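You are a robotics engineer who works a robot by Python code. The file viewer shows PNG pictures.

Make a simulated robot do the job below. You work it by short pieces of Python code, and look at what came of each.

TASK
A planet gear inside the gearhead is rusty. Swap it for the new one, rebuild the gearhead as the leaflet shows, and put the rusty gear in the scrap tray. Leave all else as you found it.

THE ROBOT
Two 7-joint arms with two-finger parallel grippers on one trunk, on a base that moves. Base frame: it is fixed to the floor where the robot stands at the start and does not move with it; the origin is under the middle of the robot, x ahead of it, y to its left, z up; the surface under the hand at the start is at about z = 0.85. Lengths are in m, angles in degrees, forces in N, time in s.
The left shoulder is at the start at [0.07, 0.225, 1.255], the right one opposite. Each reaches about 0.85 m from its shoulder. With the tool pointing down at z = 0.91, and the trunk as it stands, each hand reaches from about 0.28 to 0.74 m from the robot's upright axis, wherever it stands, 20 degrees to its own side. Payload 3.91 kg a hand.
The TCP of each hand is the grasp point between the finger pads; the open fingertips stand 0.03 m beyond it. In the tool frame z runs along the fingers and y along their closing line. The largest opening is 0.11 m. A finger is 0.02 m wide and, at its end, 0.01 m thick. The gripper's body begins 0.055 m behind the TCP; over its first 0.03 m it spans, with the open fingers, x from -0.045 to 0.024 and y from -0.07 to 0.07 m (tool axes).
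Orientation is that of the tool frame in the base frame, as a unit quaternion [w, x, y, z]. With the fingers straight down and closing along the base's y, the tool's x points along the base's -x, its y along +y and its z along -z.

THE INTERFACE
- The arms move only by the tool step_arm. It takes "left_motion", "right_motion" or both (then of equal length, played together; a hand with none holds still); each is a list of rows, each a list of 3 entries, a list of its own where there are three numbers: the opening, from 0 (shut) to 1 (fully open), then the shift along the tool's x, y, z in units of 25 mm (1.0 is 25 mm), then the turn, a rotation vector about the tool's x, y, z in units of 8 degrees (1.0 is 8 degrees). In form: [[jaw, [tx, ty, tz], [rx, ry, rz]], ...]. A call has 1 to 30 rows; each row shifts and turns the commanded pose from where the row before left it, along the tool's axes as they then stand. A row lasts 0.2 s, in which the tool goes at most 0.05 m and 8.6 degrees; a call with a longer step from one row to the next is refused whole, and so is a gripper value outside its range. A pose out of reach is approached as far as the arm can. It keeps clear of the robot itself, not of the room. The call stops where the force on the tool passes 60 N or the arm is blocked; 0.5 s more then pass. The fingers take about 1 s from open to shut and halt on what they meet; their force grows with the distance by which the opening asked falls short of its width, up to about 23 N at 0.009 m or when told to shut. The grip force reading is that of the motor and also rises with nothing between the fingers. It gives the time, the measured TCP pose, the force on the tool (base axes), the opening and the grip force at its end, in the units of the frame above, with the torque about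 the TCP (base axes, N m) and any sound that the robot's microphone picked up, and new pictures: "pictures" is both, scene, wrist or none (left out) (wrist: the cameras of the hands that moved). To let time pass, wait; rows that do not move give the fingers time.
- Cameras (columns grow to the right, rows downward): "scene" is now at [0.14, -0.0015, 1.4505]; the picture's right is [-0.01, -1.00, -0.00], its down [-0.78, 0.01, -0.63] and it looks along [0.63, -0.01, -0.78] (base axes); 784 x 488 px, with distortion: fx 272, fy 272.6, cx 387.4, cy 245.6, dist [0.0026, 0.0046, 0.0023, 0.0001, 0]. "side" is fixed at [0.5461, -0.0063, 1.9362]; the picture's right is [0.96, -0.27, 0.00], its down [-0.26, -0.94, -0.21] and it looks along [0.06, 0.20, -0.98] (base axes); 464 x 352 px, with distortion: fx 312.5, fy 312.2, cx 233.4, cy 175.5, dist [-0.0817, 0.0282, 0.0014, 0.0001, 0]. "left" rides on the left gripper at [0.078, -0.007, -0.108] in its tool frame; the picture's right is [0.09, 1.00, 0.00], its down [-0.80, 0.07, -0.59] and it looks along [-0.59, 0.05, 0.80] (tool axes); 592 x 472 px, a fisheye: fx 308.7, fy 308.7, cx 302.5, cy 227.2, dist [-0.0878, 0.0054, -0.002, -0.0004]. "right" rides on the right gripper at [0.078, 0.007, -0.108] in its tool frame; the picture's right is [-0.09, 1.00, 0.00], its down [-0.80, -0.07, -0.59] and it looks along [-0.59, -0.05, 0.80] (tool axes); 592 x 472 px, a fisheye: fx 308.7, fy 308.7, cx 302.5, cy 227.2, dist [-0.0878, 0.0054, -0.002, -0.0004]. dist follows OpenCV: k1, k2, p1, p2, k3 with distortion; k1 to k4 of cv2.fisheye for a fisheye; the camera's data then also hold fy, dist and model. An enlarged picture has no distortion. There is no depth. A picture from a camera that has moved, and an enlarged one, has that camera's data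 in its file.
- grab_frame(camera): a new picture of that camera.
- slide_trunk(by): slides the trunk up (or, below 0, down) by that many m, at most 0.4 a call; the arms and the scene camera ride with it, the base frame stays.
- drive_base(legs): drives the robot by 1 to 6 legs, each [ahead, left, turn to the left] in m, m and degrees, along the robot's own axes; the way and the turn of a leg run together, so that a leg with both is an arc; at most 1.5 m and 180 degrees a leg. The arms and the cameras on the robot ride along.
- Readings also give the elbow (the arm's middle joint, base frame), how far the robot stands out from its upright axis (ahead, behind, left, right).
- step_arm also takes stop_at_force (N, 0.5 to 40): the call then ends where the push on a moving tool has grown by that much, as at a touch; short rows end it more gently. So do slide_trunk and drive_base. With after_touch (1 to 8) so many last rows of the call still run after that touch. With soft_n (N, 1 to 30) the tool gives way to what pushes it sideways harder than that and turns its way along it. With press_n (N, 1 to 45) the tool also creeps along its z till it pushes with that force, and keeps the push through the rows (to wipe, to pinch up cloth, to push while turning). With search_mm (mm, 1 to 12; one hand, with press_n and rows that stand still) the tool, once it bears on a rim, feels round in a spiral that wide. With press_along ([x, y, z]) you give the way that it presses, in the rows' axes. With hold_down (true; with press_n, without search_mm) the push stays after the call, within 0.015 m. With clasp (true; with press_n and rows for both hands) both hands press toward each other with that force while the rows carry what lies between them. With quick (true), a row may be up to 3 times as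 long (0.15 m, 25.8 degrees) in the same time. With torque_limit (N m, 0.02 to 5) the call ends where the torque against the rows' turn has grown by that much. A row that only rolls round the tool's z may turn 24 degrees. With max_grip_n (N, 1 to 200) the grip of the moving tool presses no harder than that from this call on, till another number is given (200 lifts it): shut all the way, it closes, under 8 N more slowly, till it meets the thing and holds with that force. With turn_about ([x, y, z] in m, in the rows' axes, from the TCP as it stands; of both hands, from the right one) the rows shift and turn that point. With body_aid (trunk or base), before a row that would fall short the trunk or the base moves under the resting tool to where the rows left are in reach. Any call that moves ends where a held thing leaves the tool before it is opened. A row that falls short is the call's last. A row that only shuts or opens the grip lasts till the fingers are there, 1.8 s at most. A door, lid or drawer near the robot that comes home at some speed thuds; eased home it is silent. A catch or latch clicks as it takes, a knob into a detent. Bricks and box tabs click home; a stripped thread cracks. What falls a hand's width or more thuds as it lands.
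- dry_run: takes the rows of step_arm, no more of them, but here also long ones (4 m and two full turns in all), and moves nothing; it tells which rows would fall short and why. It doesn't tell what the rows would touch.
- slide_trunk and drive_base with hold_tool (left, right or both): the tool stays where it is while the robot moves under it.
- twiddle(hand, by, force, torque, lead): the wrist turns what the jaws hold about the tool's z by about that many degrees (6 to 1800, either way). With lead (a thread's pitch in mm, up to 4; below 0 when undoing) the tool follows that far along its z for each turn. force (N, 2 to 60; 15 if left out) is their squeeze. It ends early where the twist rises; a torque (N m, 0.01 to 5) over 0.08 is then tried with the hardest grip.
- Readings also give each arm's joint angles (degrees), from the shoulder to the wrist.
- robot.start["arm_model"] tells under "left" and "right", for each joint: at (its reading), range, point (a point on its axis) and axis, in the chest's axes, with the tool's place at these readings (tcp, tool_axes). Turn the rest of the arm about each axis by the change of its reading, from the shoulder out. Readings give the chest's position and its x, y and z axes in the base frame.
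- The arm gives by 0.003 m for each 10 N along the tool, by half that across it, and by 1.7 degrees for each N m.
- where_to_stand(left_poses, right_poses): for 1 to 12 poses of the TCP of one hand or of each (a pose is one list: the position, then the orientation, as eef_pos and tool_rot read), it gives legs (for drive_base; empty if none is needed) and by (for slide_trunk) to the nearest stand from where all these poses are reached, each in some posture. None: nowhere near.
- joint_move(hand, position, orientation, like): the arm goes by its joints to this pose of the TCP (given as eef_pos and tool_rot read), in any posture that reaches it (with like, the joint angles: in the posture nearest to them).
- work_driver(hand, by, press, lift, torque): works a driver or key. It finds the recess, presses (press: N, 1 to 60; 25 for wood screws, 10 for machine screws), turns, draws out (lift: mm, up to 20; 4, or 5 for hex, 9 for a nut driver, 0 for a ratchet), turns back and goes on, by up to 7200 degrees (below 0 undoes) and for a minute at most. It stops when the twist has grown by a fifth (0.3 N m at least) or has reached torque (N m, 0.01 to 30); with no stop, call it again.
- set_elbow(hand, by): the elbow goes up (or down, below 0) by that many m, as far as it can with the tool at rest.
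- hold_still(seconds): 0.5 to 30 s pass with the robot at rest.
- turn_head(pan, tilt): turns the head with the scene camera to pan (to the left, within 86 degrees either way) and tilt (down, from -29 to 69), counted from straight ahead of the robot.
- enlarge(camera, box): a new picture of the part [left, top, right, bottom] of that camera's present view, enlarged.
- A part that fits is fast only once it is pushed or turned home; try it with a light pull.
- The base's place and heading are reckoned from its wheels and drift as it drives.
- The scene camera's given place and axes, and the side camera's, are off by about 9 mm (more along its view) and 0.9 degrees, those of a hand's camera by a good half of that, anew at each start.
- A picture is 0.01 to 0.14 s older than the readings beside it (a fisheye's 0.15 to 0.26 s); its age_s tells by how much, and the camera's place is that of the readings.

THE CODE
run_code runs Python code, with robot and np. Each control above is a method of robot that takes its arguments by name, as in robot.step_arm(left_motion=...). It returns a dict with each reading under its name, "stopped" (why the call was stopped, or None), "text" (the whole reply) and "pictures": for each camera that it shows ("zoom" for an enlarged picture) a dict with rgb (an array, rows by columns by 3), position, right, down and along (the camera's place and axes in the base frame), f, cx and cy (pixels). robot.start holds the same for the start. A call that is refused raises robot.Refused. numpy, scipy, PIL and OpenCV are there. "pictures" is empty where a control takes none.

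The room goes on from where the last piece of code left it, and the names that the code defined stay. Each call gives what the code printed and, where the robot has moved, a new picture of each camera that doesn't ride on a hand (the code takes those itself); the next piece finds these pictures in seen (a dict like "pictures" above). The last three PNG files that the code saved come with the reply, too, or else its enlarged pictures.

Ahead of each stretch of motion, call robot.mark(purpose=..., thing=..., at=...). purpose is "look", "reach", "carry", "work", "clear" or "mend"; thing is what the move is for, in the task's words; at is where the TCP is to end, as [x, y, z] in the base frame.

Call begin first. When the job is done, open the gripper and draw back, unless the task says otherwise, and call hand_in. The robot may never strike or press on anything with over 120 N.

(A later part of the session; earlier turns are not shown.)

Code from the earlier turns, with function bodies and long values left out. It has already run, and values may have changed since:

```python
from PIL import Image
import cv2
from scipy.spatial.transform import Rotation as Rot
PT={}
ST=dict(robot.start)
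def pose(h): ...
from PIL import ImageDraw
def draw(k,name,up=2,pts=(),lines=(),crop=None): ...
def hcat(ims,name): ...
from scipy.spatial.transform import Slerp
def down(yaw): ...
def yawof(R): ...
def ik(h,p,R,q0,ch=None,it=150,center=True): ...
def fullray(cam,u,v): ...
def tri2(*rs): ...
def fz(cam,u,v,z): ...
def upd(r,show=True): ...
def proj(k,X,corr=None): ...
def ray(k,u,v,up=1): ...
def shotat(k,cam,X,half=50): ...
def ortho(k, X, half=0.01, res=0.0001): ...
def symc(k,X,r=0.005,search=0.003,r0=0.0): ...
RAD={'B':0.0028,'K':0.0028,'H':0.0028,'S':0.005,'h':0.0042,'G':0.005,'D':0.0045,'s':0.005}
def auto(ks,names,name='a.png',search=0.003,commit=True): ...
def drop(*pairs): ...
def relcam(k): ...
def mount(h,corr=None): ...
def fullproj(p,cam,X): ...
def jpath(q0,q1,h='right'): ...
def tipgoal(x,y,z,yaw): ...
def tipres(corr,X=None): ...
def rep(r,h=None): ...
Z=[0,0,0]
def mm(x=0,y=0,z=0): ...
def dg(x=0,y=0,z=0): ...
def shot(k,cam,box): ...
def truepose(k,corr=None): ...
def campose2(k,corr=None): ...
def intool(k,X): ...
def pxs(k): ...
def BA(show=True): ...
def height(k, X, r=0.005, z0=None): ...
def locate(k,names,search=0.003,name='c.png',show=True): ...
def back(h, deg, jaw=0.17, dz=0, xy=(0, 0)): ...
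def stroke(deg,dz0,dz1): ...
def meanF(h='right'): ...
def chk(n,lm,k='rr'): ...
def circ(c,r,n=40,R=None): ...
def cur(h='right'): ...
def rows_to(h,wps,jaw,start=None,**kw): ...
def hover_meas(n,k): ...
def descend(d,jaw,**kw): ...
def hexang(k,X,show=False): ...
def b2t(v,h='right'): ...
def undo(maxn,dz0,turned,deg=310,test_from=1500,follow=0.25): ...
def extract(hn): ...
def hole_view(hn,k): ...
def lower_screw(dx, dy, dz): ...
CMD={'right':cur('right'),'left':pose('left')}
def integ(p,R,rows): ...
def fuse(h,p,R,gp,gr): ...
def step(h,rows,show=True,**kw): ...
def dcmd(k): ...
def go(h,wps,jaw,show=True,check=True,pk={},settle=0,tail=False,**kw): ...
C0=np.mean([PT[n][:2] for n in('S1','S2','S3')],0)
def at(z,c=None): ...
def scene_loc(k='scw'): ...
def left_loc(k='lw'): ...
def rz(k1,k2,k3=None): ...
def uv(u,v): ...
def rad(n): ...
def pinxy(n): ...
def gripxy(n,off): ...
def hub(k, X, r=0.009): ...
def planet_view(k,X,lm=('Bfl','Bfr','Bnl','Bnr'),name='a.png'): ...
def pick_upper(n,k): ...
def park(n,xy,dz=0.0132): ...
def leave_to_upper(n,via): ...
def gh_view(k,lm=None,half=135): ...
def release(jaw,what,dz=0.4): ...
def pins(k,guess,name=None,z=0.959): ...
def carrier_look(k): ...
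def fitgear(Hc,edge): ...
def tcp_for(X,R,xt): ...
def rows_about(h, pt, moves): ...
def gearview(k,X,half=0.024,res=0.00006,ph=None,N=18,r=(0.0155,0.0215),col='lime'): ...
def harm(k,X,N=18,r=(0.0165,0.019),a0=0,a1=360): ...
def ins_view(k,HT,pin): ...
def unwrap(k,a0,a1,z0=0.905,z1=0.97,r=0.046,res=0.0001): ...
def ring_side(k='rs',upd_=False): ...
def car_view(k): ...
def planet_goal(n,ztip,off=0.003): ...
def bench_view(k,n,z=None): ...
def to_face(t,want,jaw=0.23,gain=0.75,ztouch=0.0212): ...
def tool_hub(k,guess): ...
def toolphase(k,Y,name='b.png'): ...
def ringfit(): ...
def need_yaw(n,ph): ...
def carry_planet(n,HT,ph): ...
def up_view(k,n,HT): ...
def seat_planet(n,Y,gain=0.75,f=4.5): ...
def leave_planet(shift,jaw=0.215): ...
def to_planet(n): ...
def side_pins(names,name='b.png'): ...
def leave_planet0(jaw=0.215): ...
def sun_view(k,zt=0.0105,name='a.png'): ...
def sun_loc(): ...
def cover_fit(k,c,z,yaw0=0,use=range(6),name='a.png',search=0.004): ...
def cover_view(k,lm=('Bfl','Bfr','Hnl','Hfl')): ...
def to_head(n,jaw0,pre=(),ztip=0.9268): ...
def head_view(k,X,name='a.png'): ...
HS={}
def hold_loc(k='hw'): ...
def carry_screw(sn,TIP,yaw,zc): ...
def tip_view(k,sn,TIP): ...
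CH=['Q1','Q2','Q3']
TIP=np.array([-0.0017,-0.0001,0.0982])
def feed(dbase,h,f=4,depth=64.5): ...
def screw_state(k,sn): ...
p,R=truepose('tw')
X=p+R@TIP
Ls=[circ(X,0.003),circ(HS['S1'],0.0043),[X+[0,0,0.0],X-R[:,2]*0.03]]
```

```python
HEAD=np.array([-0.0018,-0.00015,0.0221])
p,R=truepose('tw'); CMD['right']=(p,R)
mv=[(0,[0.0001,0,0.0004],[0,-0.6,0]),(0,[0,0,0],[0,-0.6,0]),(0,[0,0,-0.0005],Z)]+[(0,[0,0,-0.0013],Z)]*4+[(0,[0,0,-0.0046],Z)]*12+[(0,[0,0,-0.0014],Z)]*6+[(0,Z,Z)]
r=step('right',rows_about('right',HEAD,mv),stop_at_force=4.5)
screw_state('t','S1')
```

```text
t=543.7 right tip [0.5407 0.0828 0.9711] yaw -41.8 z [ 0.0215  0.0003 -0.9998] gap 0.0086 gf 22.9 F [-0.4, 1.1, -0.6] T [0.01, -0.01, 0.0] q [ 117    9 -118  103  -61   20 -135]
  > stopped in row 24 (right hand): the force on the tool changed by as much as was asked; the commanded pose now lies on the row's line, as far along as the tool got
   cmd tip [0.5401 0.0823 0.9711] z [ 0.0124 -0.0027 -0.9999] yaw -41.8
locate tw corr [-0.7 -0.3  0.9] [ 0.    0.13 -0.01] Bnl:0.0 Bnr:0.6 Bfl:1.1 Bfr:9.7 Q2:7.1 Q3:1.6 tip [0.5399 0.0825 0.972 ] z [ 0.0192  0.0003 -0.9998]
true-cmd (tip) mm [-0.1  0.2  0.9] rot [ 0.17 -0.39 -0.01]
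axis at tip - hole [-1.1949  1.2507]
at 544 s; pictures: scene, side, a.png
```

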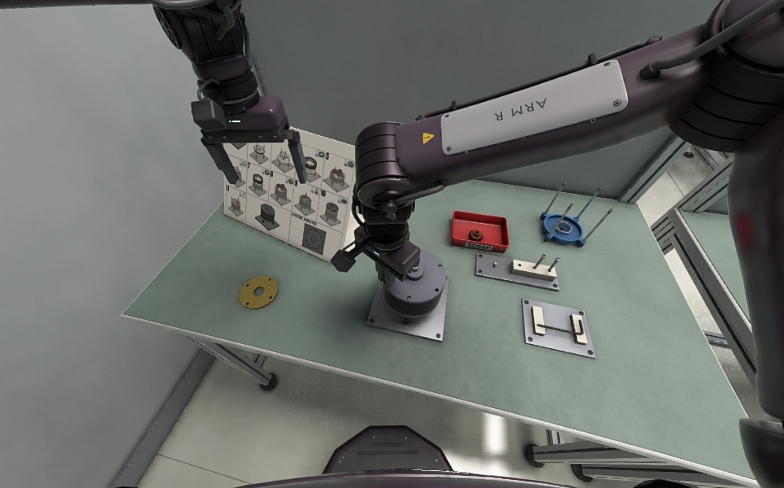

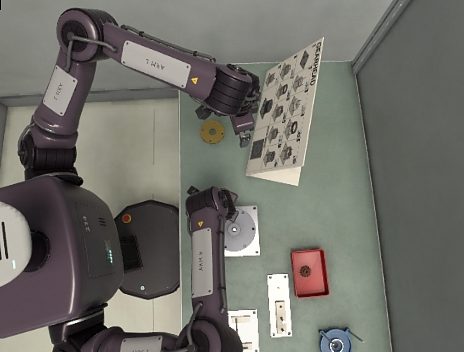

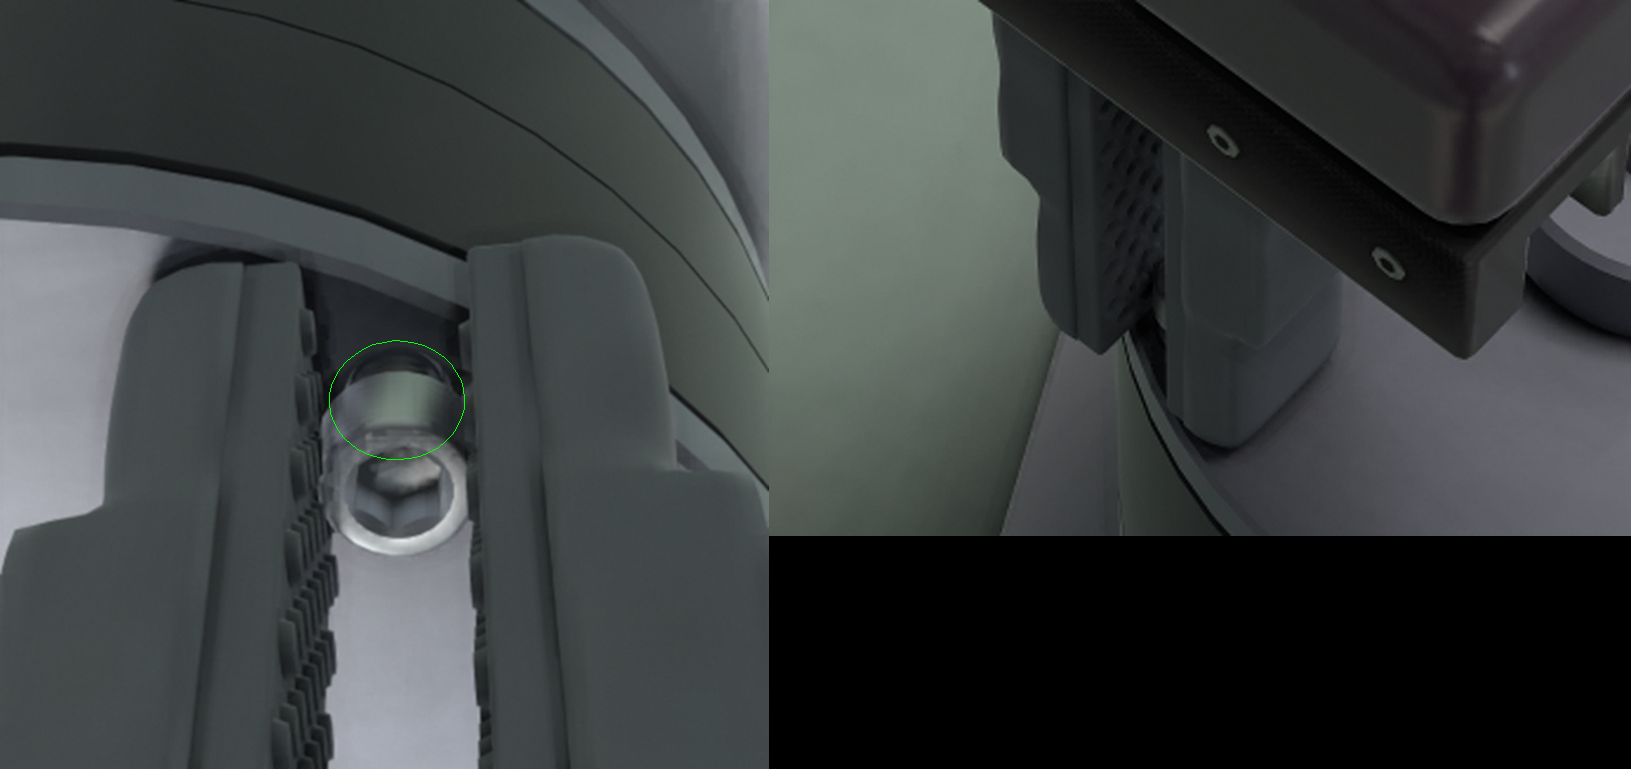

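```python
AX={'S1':np.array([0.541,0.0813]),'S2':np.array([0.6141,0.01175]),'S3':np.array([0.5173,-0.0168])}
p,R=truepose('tw'); fuse('right',p,R,0.7,0.7)
def square(sn,ztip,j7=-156,jaw=0.17):
    p,R=CMD['right']; yw=yawof(R)+(ST['right_joint angles'][6]-j7); g=tipgoal(*AX[sn],ztip,yw)
    robot.mark(purpose='work',thing='cover screw',at=[*AX[sn],1.001])
    rows=[[jaw,Z,Z]]+rows_to('right',[g],jaw,start=CMD['right'],w=7.5)+[[jaw,Z,Z]]*2
    return step('right',rows)
r=square('S1',0.9752)
def head_meas(k,sn,zg,name='a.png'):
    shotat(k+'w','right',np.r_[0.5*(HS[sn][:2]+C0),0.93],140); locate(k+'w',['Bnl','Bnr','Bfl','Bfr']+[q for q in CH if q[1]!=sn[1]],name=None); dcmd(k+'w')
    p,R=truepose(k+'w'); shotat(k,'right',np.r_[AX[sn],zg-0.003],40); Y=symc(k,np.r_[AX[sn],zg],0.005,0.003)
    o,d=ray(k,*proj(k,Y)); s=np.dot(AX[sn]-o[:2],d[:2])/np.dot(d[:2],d[:2]); H=o+s*d
    a,tile=hexang(k,Y); print('head',H,'in tool',intool(k,H)*1000,'hex',a,'hand yaw %.1f'%yawof(R))
    shotat(k+'l','left',np.r_[AX[sn],0.975],25)
    hcat([draw(k,None,1.0,lines=[circ(Y,0.0045),circ(HS[sn],0.0043)]),tile,draw(k+'l',None,1.0)],name); return H,a
H,a=head_meas('m','S1',0.980)
```

```text
t=545.6 right tip [0.5412 0.0812 0.9749] yaw -21.3 z [ 0.  0. -1.] gap 0.0188 gf 0.1 F [-0.3, 0.1, -0.5] T [0.01, 0.0, -0.01] q [ 120    8 -121  102  -58   23 -156]
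  > left_mean force: [-0.24, 0.2, -0.04]
  > right_mean force: [-0.15, 0.06, -0.2]
   cmd tip [0.541  0.0813 0.9752] z [-0.  0. -1.] yaw -21.3
locate mw corr [-0.1  0.6 -0. ] [ 0.05  0.   -0.11] Bnl:0.3 Bnr:2.0 Bfl:3.2 Bfr:3.3 Q2:15.4 Q3:3.4 tip [0.5411 0.0819 0.9749] z [-0.      0.0009 -1.    ]
true-cmd (tip) mm [ 0.1  0.6 -0.3] rot [ 0.05  0.   -0.17]
head [0.5412 0.0816 0.9789] in tool [-0.1285 -0.1953 25.9824] hex 16.5 hand yaw -21.4
at 546 s; pictures: scene, side, a.png
```

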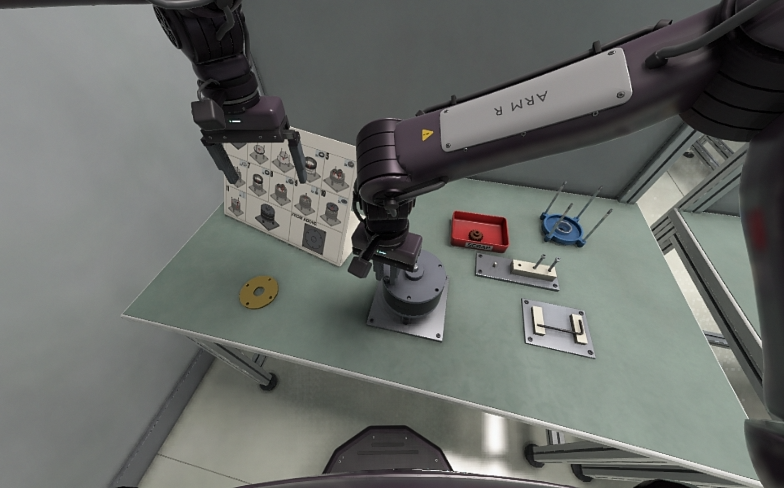

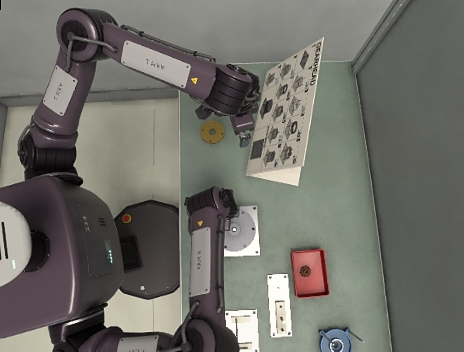

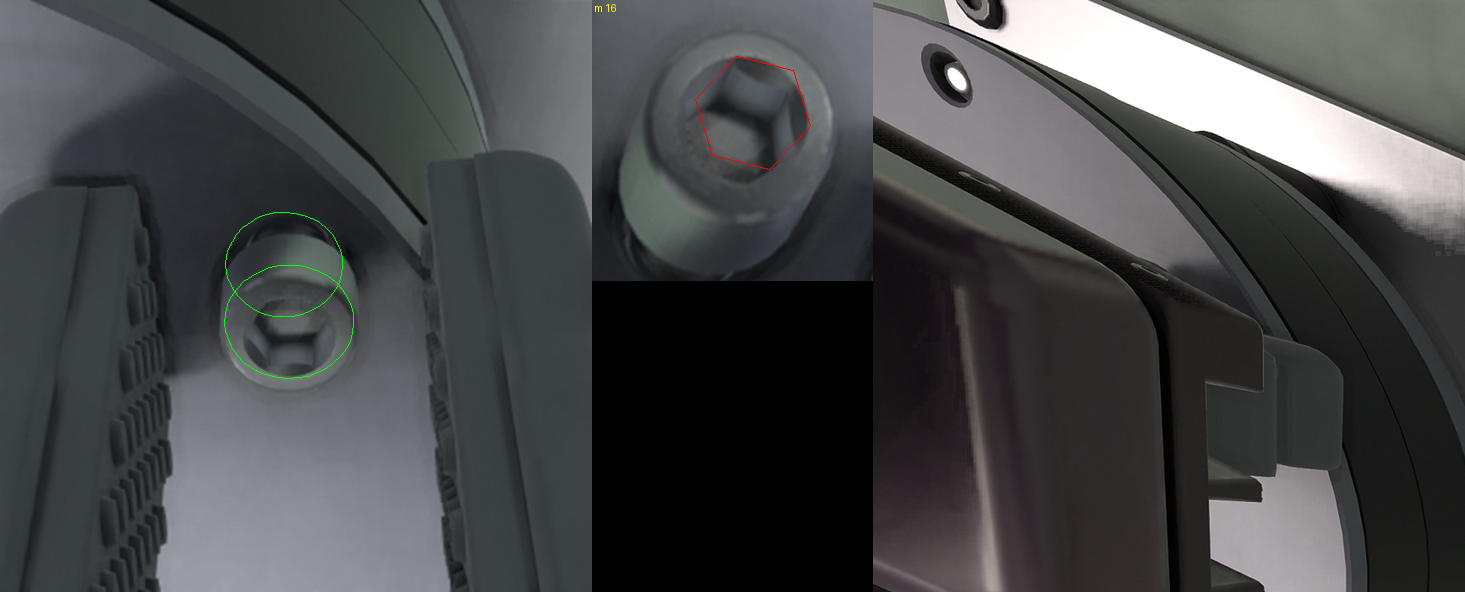

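```python
def hexfit(k,X,rng=50):
    res=0.00005; im=ortho(k,X,0.009,res); g=cv2.GaussianBlur(np.log(im.astype(float).mean(2)+20),(0,0),1.8); n=g.shape[0]//2
    gx=cv2.Sobel(g,cv2.CV_64F,1,0); gy=cv2.Sobel(g,cv2.CV_64F,0,1); best=(-1,); ts=np.linspace(-1.15,1.15,11)
    D=np.arange(-rng,rng+1,2); DX,DY=np.meshgrid(D,D); DX=DX.ravel(); DY=DY.ravel()
    th=np.radians(np.arange(0,360,5)).reshape(12,6); cs=0
    for rr in(4.55,4.95):
        U=np.round(n+DX[:,None,None]+rr*20*np.cos(th)).astype(int); V=np.round(n+DY[:,None,None]+rr*20*np.sin(th)).astype(int)
        cs=cs+np.sqrt(np.abs((gx[V,U]*np.cos(th)+gy[V,U]*np.sin(th)).mean(2))).mean(1)*2.5
    for a in np.arange(0,60,1.5):
        an=np.radians(a+60*np.arange(6)); nx,ny=np.cos(an)[:,None],np.sin(an)[:,None]
        for ap in(2.55,2.7):
            bx=(ap*nx-ny*ts)*20; by=(ap*ny+nx*ts)*20
            U=np.round(n+DX[:,None,None]+bx).astype(int); V=np.round(n+DY[:,None,None]+by).astype(int)
            s=np.sqrt(np.abs((gx[V,U]*nx+gy[V,U]*ny).mean(2))).sum(1)+cs; i=s.argmax()
            if s[i]>best[0]: best=(s[i],a,DX[i],DY[i],ap)
    s,a,dx,dy,ap=best; t=Image.fromarray(im); d=ImageDraw.Draw(t); an=np.radians(a+30+60*np.arange(7)); rr=ap/0.866*20
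    d.line([(n+dx+rr*np.cos(x),n+dy+rr*np.sin(x)) for x in an],fill='red'); d.ellipse([n+dx-95,n+dy-95,n+dx+95,n+dy+95],outline='lime'); d.text((2,2),'%s %.0f'%(k,(-a)%60),fill='yellow')
    return np.array([X[0]-dy*res,X[1]-dx*res,X[2]]),(-a)%60,t
def head_meas(k,sn,zg,name='a.png',shoot=True):
    if shoot:
        shotat(k+'w','right',np.r_[0.5*(HS[sn][:2]+C0),0.93],140); locate(k+'w',['Bnl','Bnr','Bfl','Bfr']+[q for q in CH if q[1]!=sn[1]],name=None,show=False); dcmd(k+'w')
        shotat(k,'right',np.r_[AX[sn],zg-0.003],40)
    Y,a,tile=hexfit(k,np.r_[AX[sn],zg])
    o,d=ray(k,*proj(k,Y)); s=np.dot(AX[sn]-o[:2],d[:2])/np.dot(d[:2],d[:2]); H=o+s*d
    print('head',H,'in tool',intool(k,H)*1000,'hex',a,'hand yaw %.1f'%yawof(truepose(k)[1]))
    im=[draw(k,None,1.0,lines=[circ(Y,0.0047),circ(HS[sn],0.0043)]),tile]
    if name: hcat(im,name)
    return H,a,im
H,a,im0=head_meas('m','S1',0.981,shoot=False)
def turn_in(push=0.6,deg=310,after=True):
    r=step('right',[[0,Z,Z]]+stroke(deg,push+0.2,deg/360-0.2)+[[0,Z,Z]]*2,show=False); p,R=pose('right')
    print('stroke: tip',p+R[:,2]*.03,'F',meanF(),'T',ST['right_wrist_torque'],'gap',ST['right_finger_gap'],'j7',ST['right_joint angles'][6],r['stopped'])
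    return r
def roll_back(dz=-0.6,xy=(0,0),j7=-156,settle=2):
    r=step('right',back('right',j7-ST['right_joint angles'][6],dz=dz,xy=xy)+[[0.17,Z,Z]]*settle,show=False)
    if r['stopped']: rep(r)
    return r
turn_in(); roll_back()
H,a,im1=head_meas('m','S1',0.980); hcat(im0+im1,'a.png')
```

```text
head [0.5411 0.0816 0.9801] in tool [-0.1244 -0.2398 24.7354] hex 7.5 hand yaw -21.4
stroke: tip [0.5418 0.0816 0.9731] F [-0.9   1.16 -0.14] T [0.02, -0.05, 0.01] gap 0.009 j7 149.0 None
true-cmd (tip) mm [ 1.2 -2.4  0. ] rot [-0.11 -0.   -0.58]
head [0.5408 0.0809 0.9792] in tool [ 2.4375  1.1342 25.1108] hex 51.0 hand yaw -26.9
at 554 s; pictures: scene, side, a.png
```

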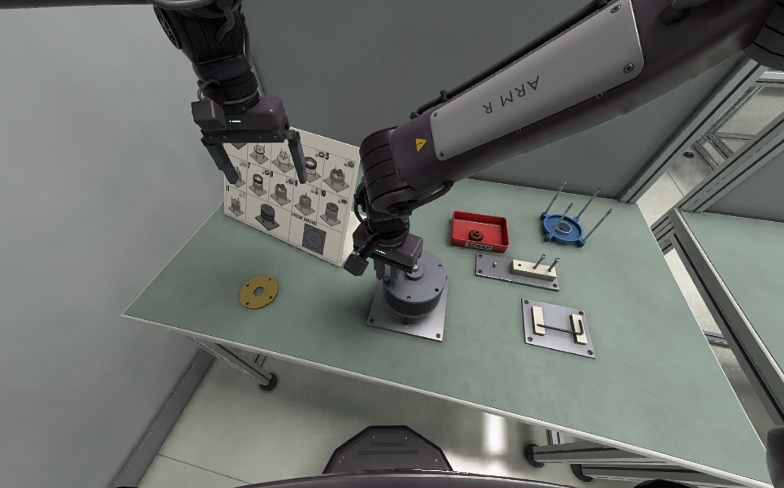

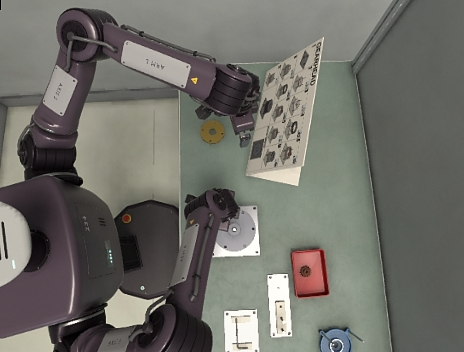

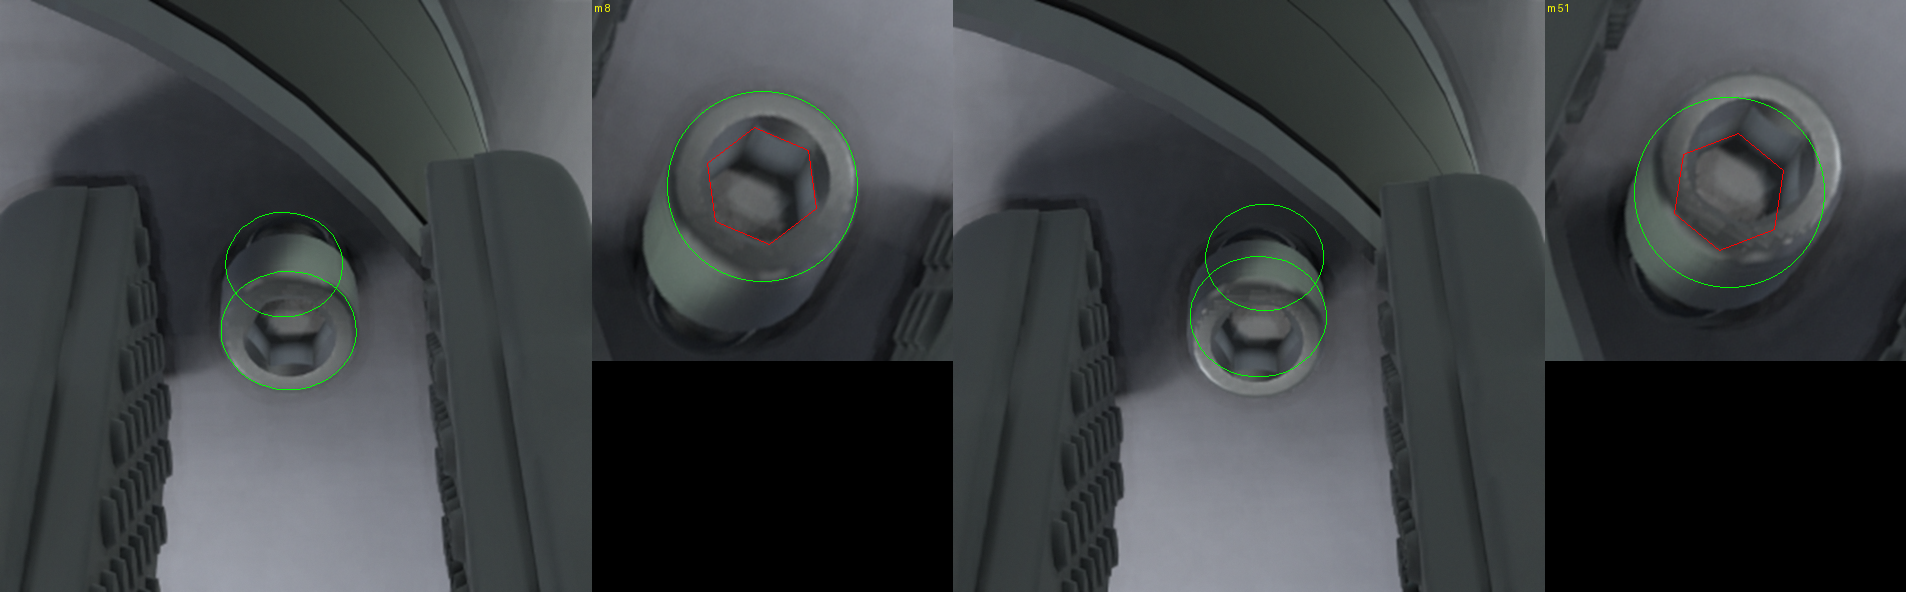

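```python
print(ST['right_joint angles'],ST['right_elbow'],ST['chest position'],pose('right')[0])
shotat('mw','right',np.r_[0.5*(HS['S1'][:2]+C0),0.93],140); locate('mw',['Bnl','Bnr','Bfl','Q3'],name='c.png'); dcmd('mw')
shotat('m','right',np.r_[AX['S1'],0.976],25); shotat('ms','scene',np.r_[AX['S1'],0.976],12); shotat('ml','left',np.r_[AX['S1'],0.976],25)
def gam(im,g=0.6): return Image.fromarray((255*(np.array(im)/255.)**g).astype('uint8'))
hcat([gam(draw('m',None,1.0)),gam(draw('ms',None,1.0)),gam(draw('ml',None,1.0))],'a.png'); draw('mw','b.png',1.5)
```

```text
[132.0, -0.5, -134.4, 105.0, -37.9, 30.3, -140.7] [0.4085, -0.1287, 1.4444] [0.1117, 0.0809, 1.2552] [0.5427 0.0798 1.0049]
locate mw corr [-0.8  0.   0.5] [ 0.06  0.03 -0.08] Bnl:5.5 Bnr:1.6 Bfl:5.2 Q3:0.6 tip [0.542  0.0798 0.9754] z [ 0.001  -0.0013 -1.    ]
true-cmd (tip) mm [ 0.8 -1.4  1.1] rot [-0.05 -0.05 -0.37]
at 554 s; pictures: c.png, a.png, b.png
```

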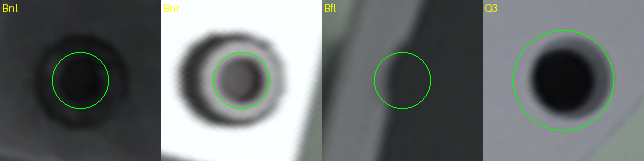

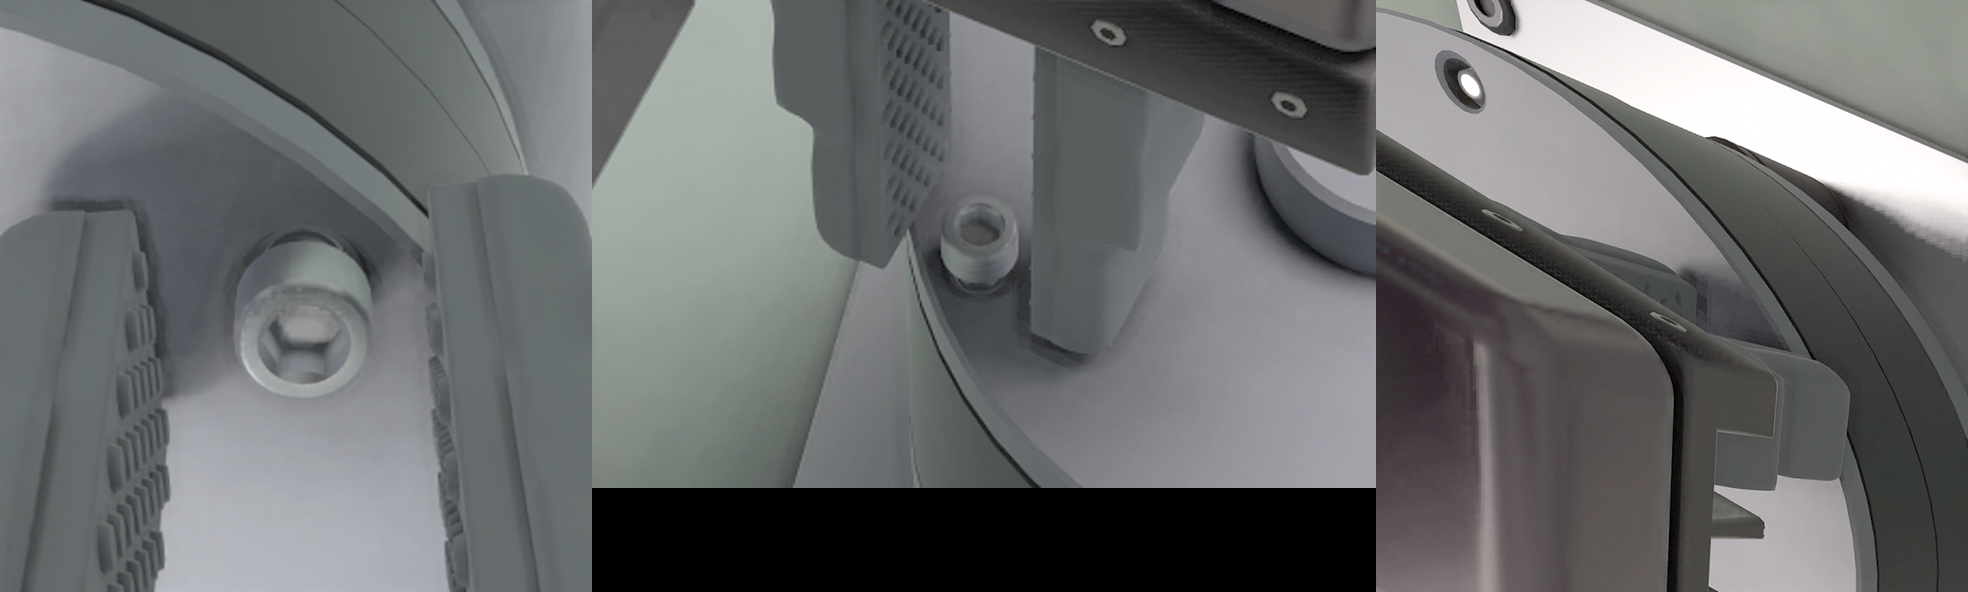

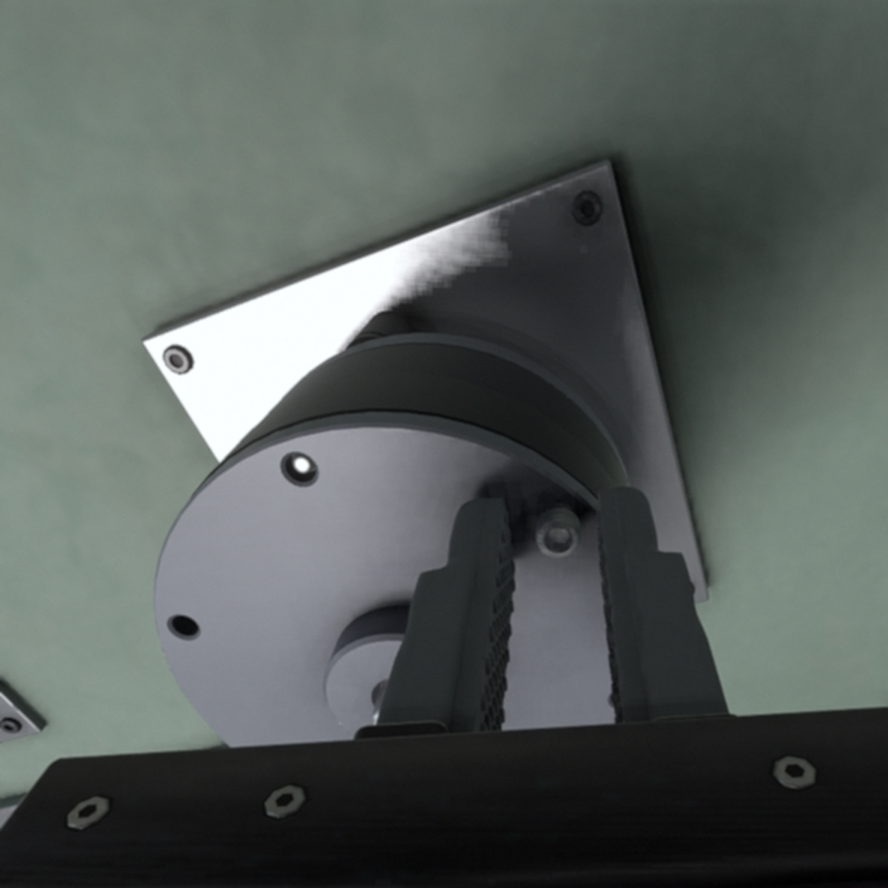

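```python
def head_z(sn,zg,k='ms',cam='scene',shoot=True):
    if shoot:
        shotat(k,cam,np.r_[AX[sn],0.976],12 if cam=='scene' else 25); (scene_loc if cam=='scene' else left_loc)()
    Y=symc(k,np.r_[AX[sn],zg],0.005,0.0025,r0=0.0024); o,d=ray(k,*proj(k,Y)); s=np.dot(AX[sn]-o[:2],d[:2])/np.dot(d[:2],d[:2]); H=o+s*d
    t=Image.fromarray(ortho(k,np.r_[AX[sn],0.9755],0.011,0.00005)); t=gam(t); dd=ImageDraw.Draw(t); n=t.width//2
    dd.ellipse([n-95,n-95,n+95,n+95],outline='red'); print(cam,'head',H); return H,t
H,t0=head_z('S1',0.980)
step('right',[[0.17,mm(0.6,0.7,0),Z]],show=False)
turn_in(push=1.3,deg=290); roll_back(dz=-1.3,j7=-141)
H,t1=head_z('S1',0.980); H,a,im1=head_meas('m','S1',0.980,name=None); hcat([t0,t1]+im1,'a.png'); print(ST['right_joint angles'])
```

```text
locate scw corr [-0.1  0.  -0.1] [-0.    0.03  0.04] Bnl:0.5 Bnr:0.2 Hnl:0.2 Hfl:0.3 Hnr:0.1 Kfl:0.1
scene head [0.541  0.0814 0.978 ]
stroke: tip [0.54   0.0811 0.9745] F [-0.38 -3.87  4.53] T [-0.12, 0.0, 0.01] gap 0.0086 j7 134.4 None
locate scw corr [-0.1  0.  -0.1] [-0.01  0.03  0.04] Bnl:0.3 Bnr:0.1 Hnl:0.1 Hfl:0.1 Hnr:0.2 Kfl:0.1
scene head [0.541  0.0823 0.9756]
true-cmd (tip) mm [ 0.  -0.9  1.4] rot [-0.05  0.15 -0.04]
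head [0.541  0.0813 0.9789] in tool [ 0.1557  0.1689 26.1816] hex 6.0 hand yaw -41.0
[129.9, 0.7, -132.6, 104.4, -41.1, 29.4, -127.6]
at 564 s; pictures: scene, side, a.png
```

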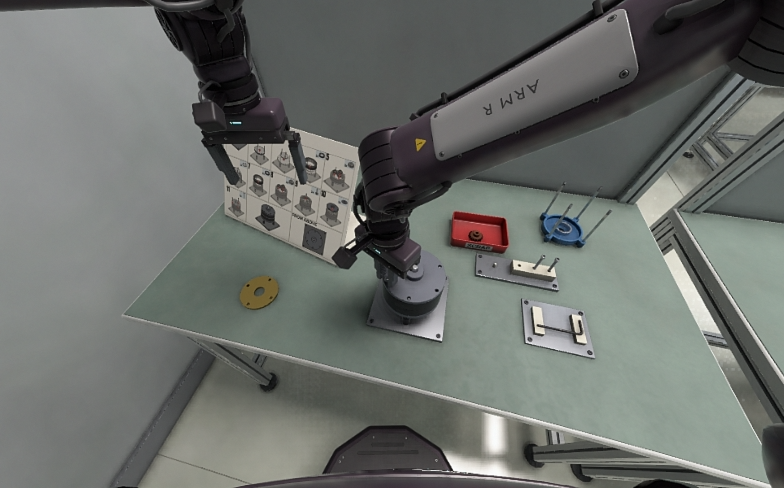

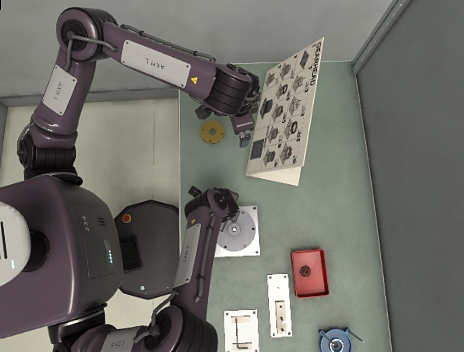

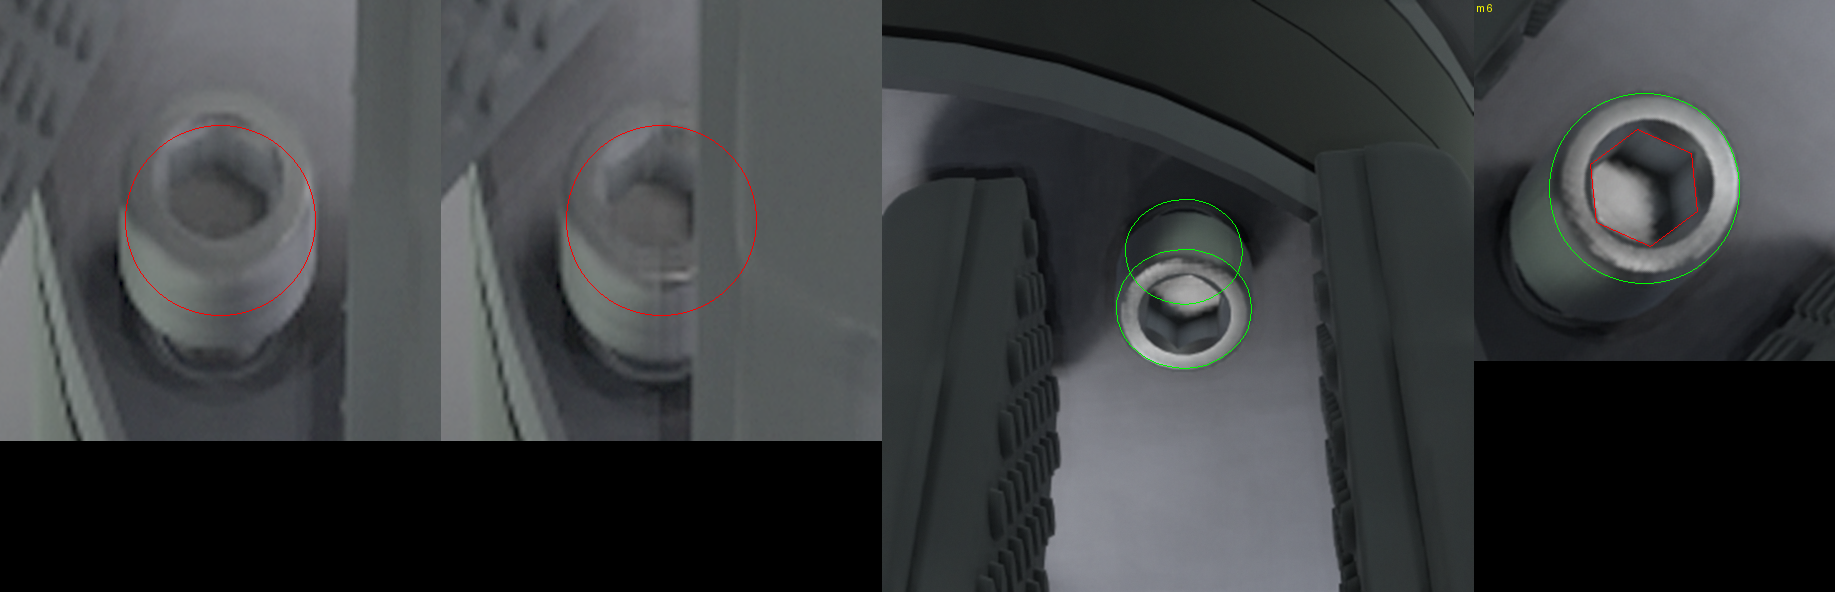

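```python
def tipz(): p,R=CMD['right']; return (p+R[:,2]*.03)[2]
def turn_to(z0,z1,deg=290,xy=(0,0)):
    dz=(tipz()-z0)*1000; pre=[[0.17,mm(xy[0],xy[1],dz),Z]] if abs(dz)>0.2 or any(xy) else []
    f=(z0-z1)*1000
    r=step('right',pre+[[0,Z,Z]]+stroke(deg,f*0.5,f*0.5)+[[0,Z,Z]]*2,show=False); p,R=pose('right')
    print('stroke: tip',p+R[:,2]*.03,'F',meanF(),'T',ST['right_wrist_torque'],'gap',ST['right_finger_gap'],'j7',ST['right_joint angles'][6],r['stopped'])
def back_to(z0,deg=290,settle=2):
    r=step('right',back('right',-deg,dz=(tipz()-z0)*1000)+[[0.17,Z,Z]]*settle,show=False)
    if r['stopped']: rep(r)
print(tipz())
turn_to(0.9728,0.9717); back_to(0.9724,settle=0)
turn_to(0.9724,0.9714)
shotat('m','right',np.r_[AX['S1'],0.974],30); draw('m','a.png',1.2)
```

```text
0.9736379995370439
stroke: tip [0.5397 0.0804 0.9715] F [ 2.03 -0.45 -0.03] T [0.03, -0.04, 0.04] gap 0.0088 j7 149.2 None
stroke: tip [0.5406 0.0821 0.9731] F [-0.49 -1.81 -0.15] T [-0.06, 0.04, -0.01] gap 0.0083 j7 149.1 None
at 577 s; pictures: scene, side, a.png
```

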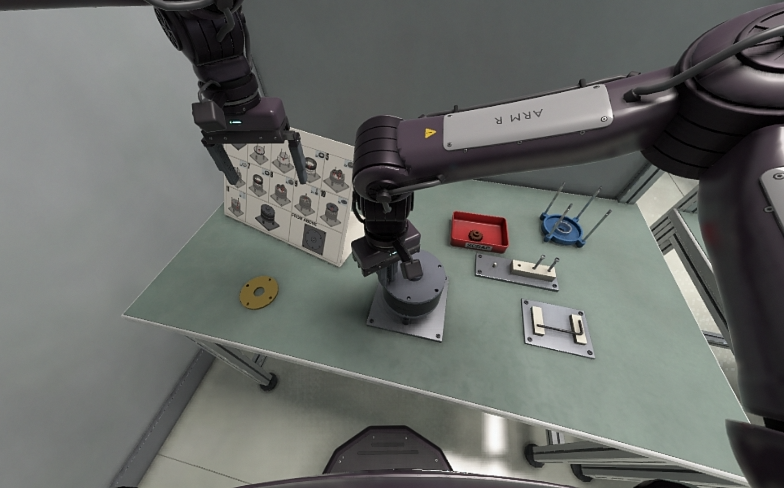

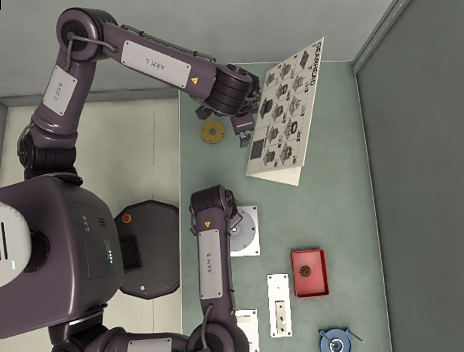

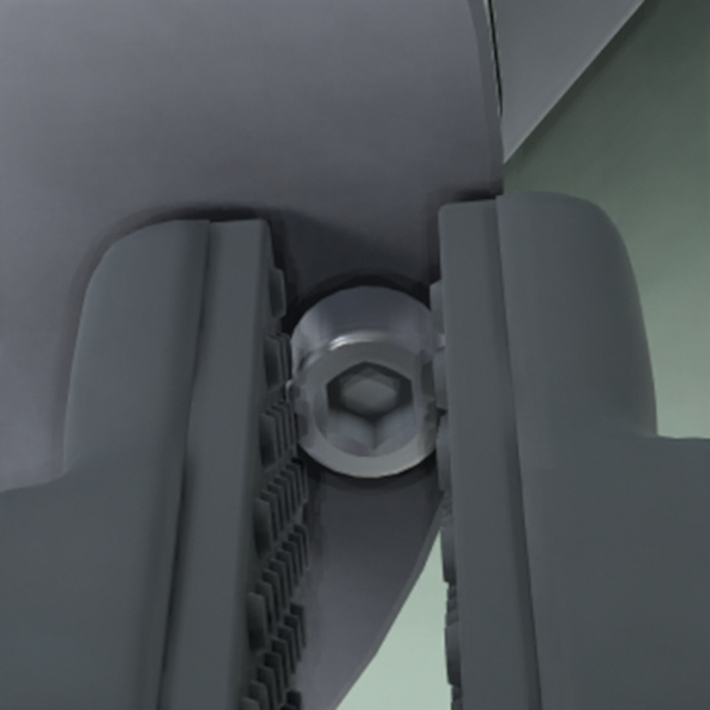

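```python
def hex_in_hand(k):
    p,R=pose('right'); shotat(k,'right',p+R@[0,0,0.027],30); p,R=truepose(k); Y,a,t=hexfit(k,p+R@[0,0,0.0255],rng=40); return (a-yawof(R))%60,a,t
def watched(z0,z1,deg=290,**kw):
    f=(z0-z1)*1000; step('right',[[0,Z,Z]],show=False); a0,w0,t0=hex_in_hand('x0')
    r=step('right',stroke(deg,f*0.5,f*0.5)+[[0,Z,Z]]*2,show=False,**kw); p,R=pose('right'); a1,w1,t1=hex_in_hand('x1')
    print('stroke: tip',p+R[:,2]*.03,'F',meanF(),'T',ST['right_wrist_torque'],'gap',ST['right_finger_gap'],'j7',ST['right_joint angles'][6],r['stopped'],'| hex in hand',a0,a1,'world',w0,w1)
    return [t0,t1],r
back_to(0.9718,settle=0); ts,r=watched(0.9718,0.9712,torque_limit=0.07); hcat(ts,'a.png')
```

```text
stroke: tip [0.5406 0.0816 0.9726] F [ 0.03 -2.    1.83] T [-0.07, -0.02, 0.0] gap 0.0086 j7 148.9 None | hex in hand 6.612132852585901 8.537813909124239 world 25.5 37.5
at 586 s; pictures: scene, side, a.png
```

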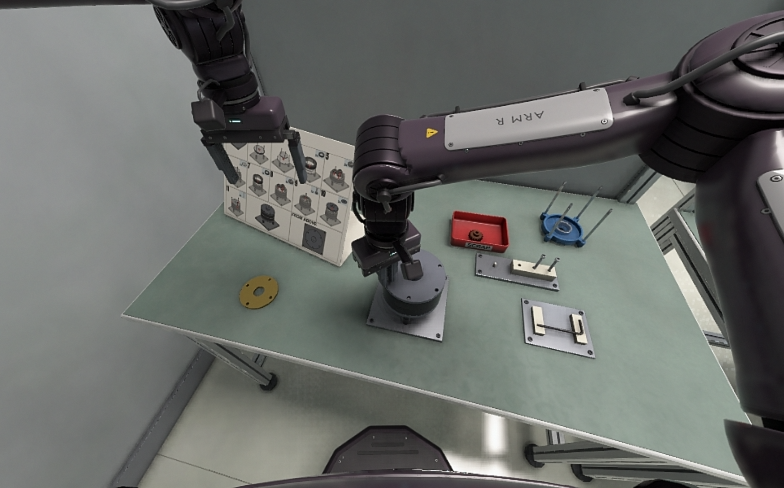

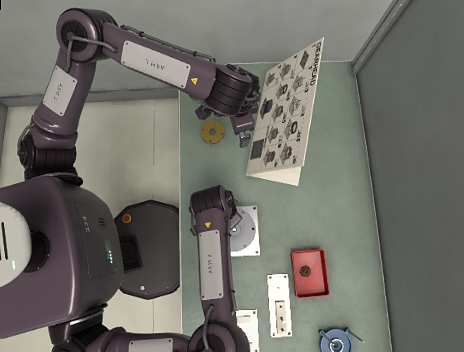

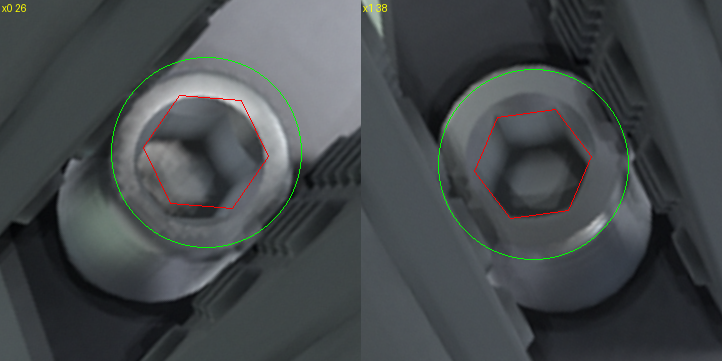

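```python
back_to(0.9714,settle=0); ts,r=watched(0.9714,0.9712,torque_limit=0.07); hcat(ts,'a.png')
```

```text
stroke: tip [0.5403 0.0816 0.9715] F [-2.39 -2.46 -0.15] T [-0.07, 0.08, 0.01] gap 0.0091 j7 149.3 None | hex in hand 0.3565267001247818 18.010615821782654 world 19.5 46.5
at 595 s; pictures: scene, side, a.png
```

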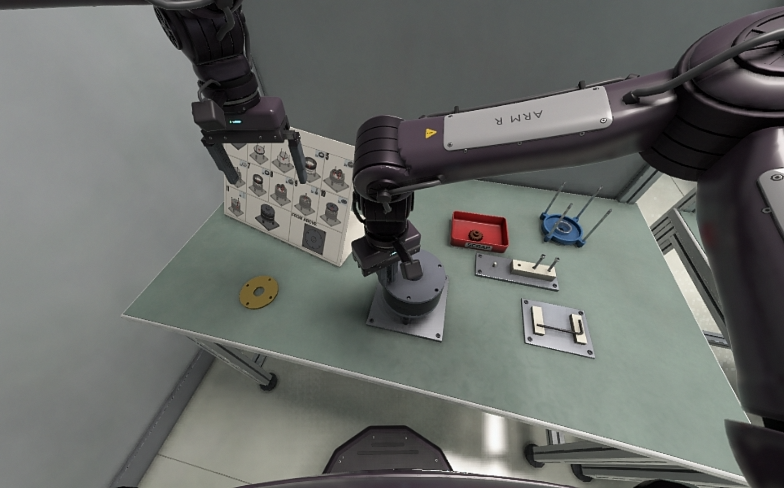

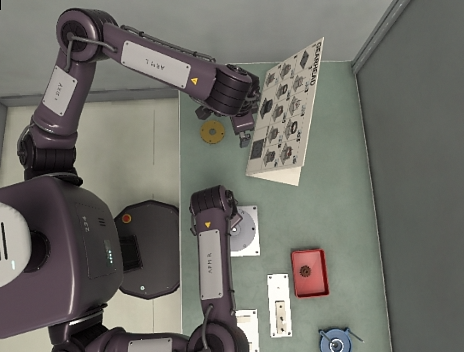

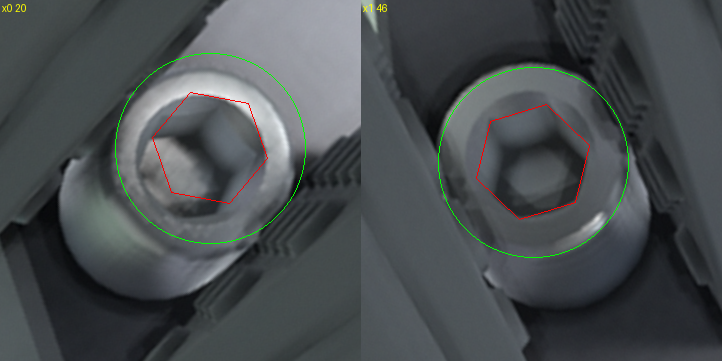

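```python
back_to(0.9714,settle=1); H,t2=head_z('S1',0.977)
ts,r=watched(0.9714,0.9712,torque_limit=0.07); hcat([t0,t1,t2]+ts,'a.png')
```

```text
locate scw corr [-0.2  0.  -0. ] [-0.01  0.03  0.04] Bnl:0.3 Bnr:0.2 Hnl:0.1 Hfl:0.4 Hnr:0.1 Kfl:0.2
scene head [0.541  0.0823 0.9726]
stroke: tip [0.542 0.082 0.972] F [-0.64 -0.52  0.17] T [-0.01, -0.03, 0.01] gap 0.0084 j7 -62.0 stopped in row 6 (right hand): the torque grew by the amount asked; the commanded pose is now the measured one | hex in hand 22.857196805782394 3.495311158160135 world 42.0 9.0
at 603 s; pictures: scene, side
```

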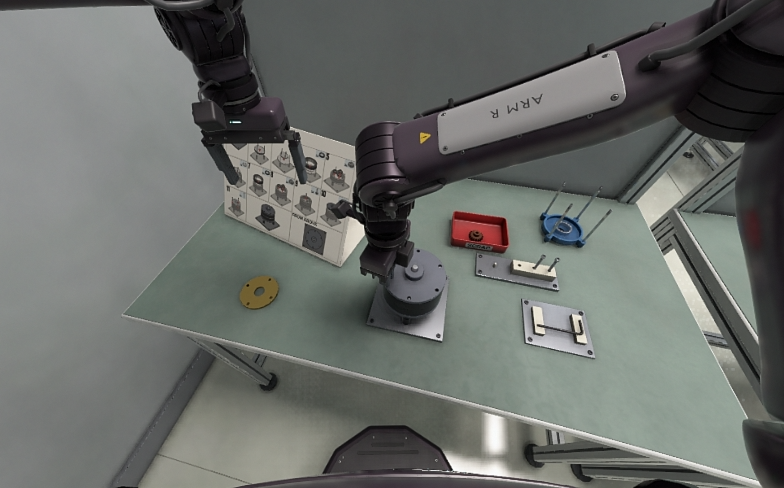

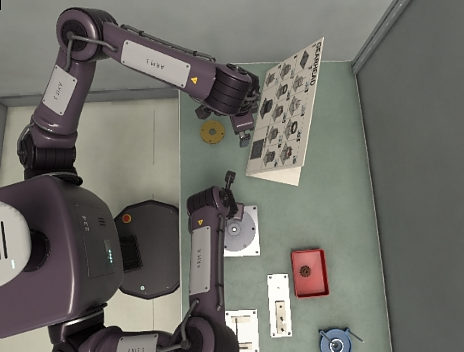

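```python
hcat([t0,t1,t2]+ts,'b.png'); print(yawof(pose('right')[1]),CMD['right'], tipz())
shotat('m','right',np.r_[AX['S1'],0.974],30); shotat('ml','left',np.r_[AX['S1'],0.976],25); hcat([gam(draw('m',None,1.2)),gam(draw('ml',None,1.2))],'c.png')
```

```text
-114.49531115816013 (array([0.541 , 0.0824, 1.0015]), array([[ 0.4181,  0.9084,  0.0008],
       [ 0.9084, -0.4181, -0.0014],
       [-0.0009,  0.0013, -1.    ]])) 0.971491675451953
at 603 s; pictures: c.png
```

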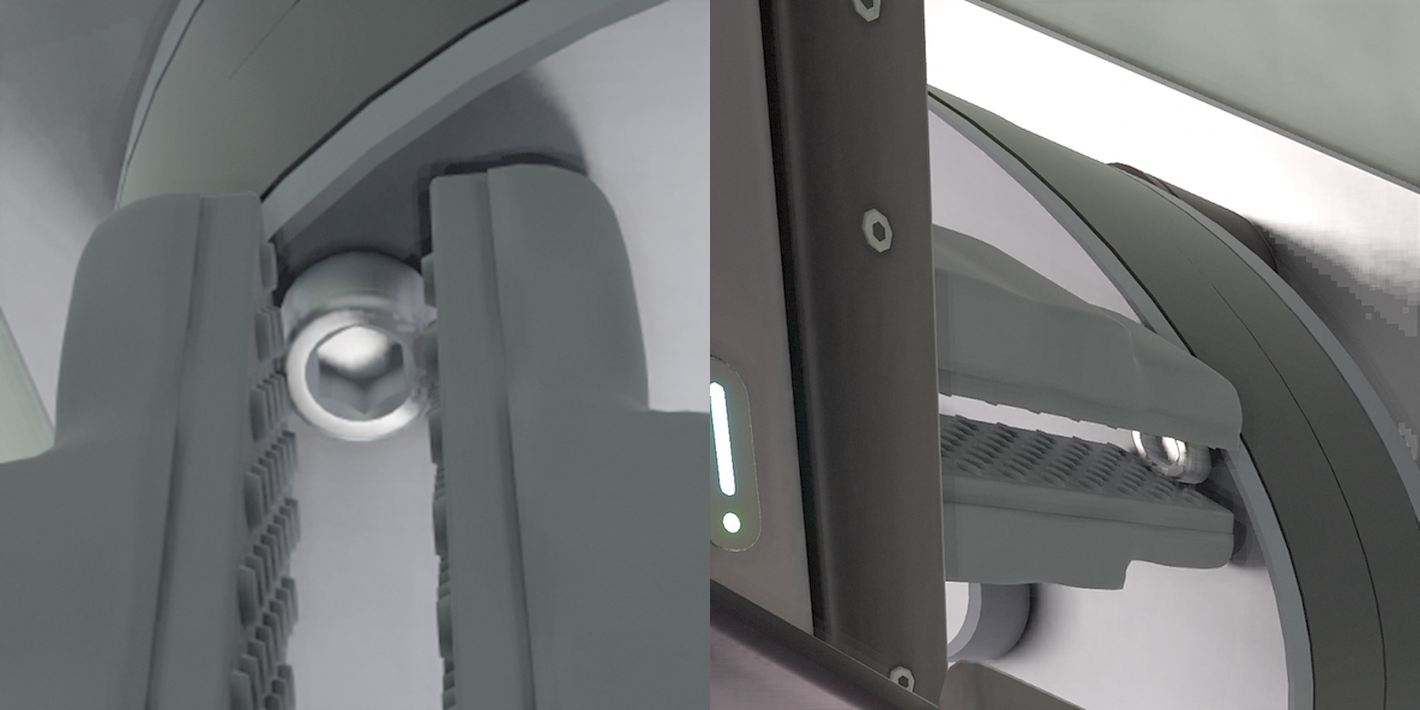

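View /tmp/b.png

```text
The path /tmp/b.png does not exist. Please provide a valid path.
```

```python
import os; print(os.getcwd()); hcat([t0,t1,t2]+ts,'d.png')
```

```text
/workdir/runs/start0
at 603 s; pictures: none, as the robot has not moved
```

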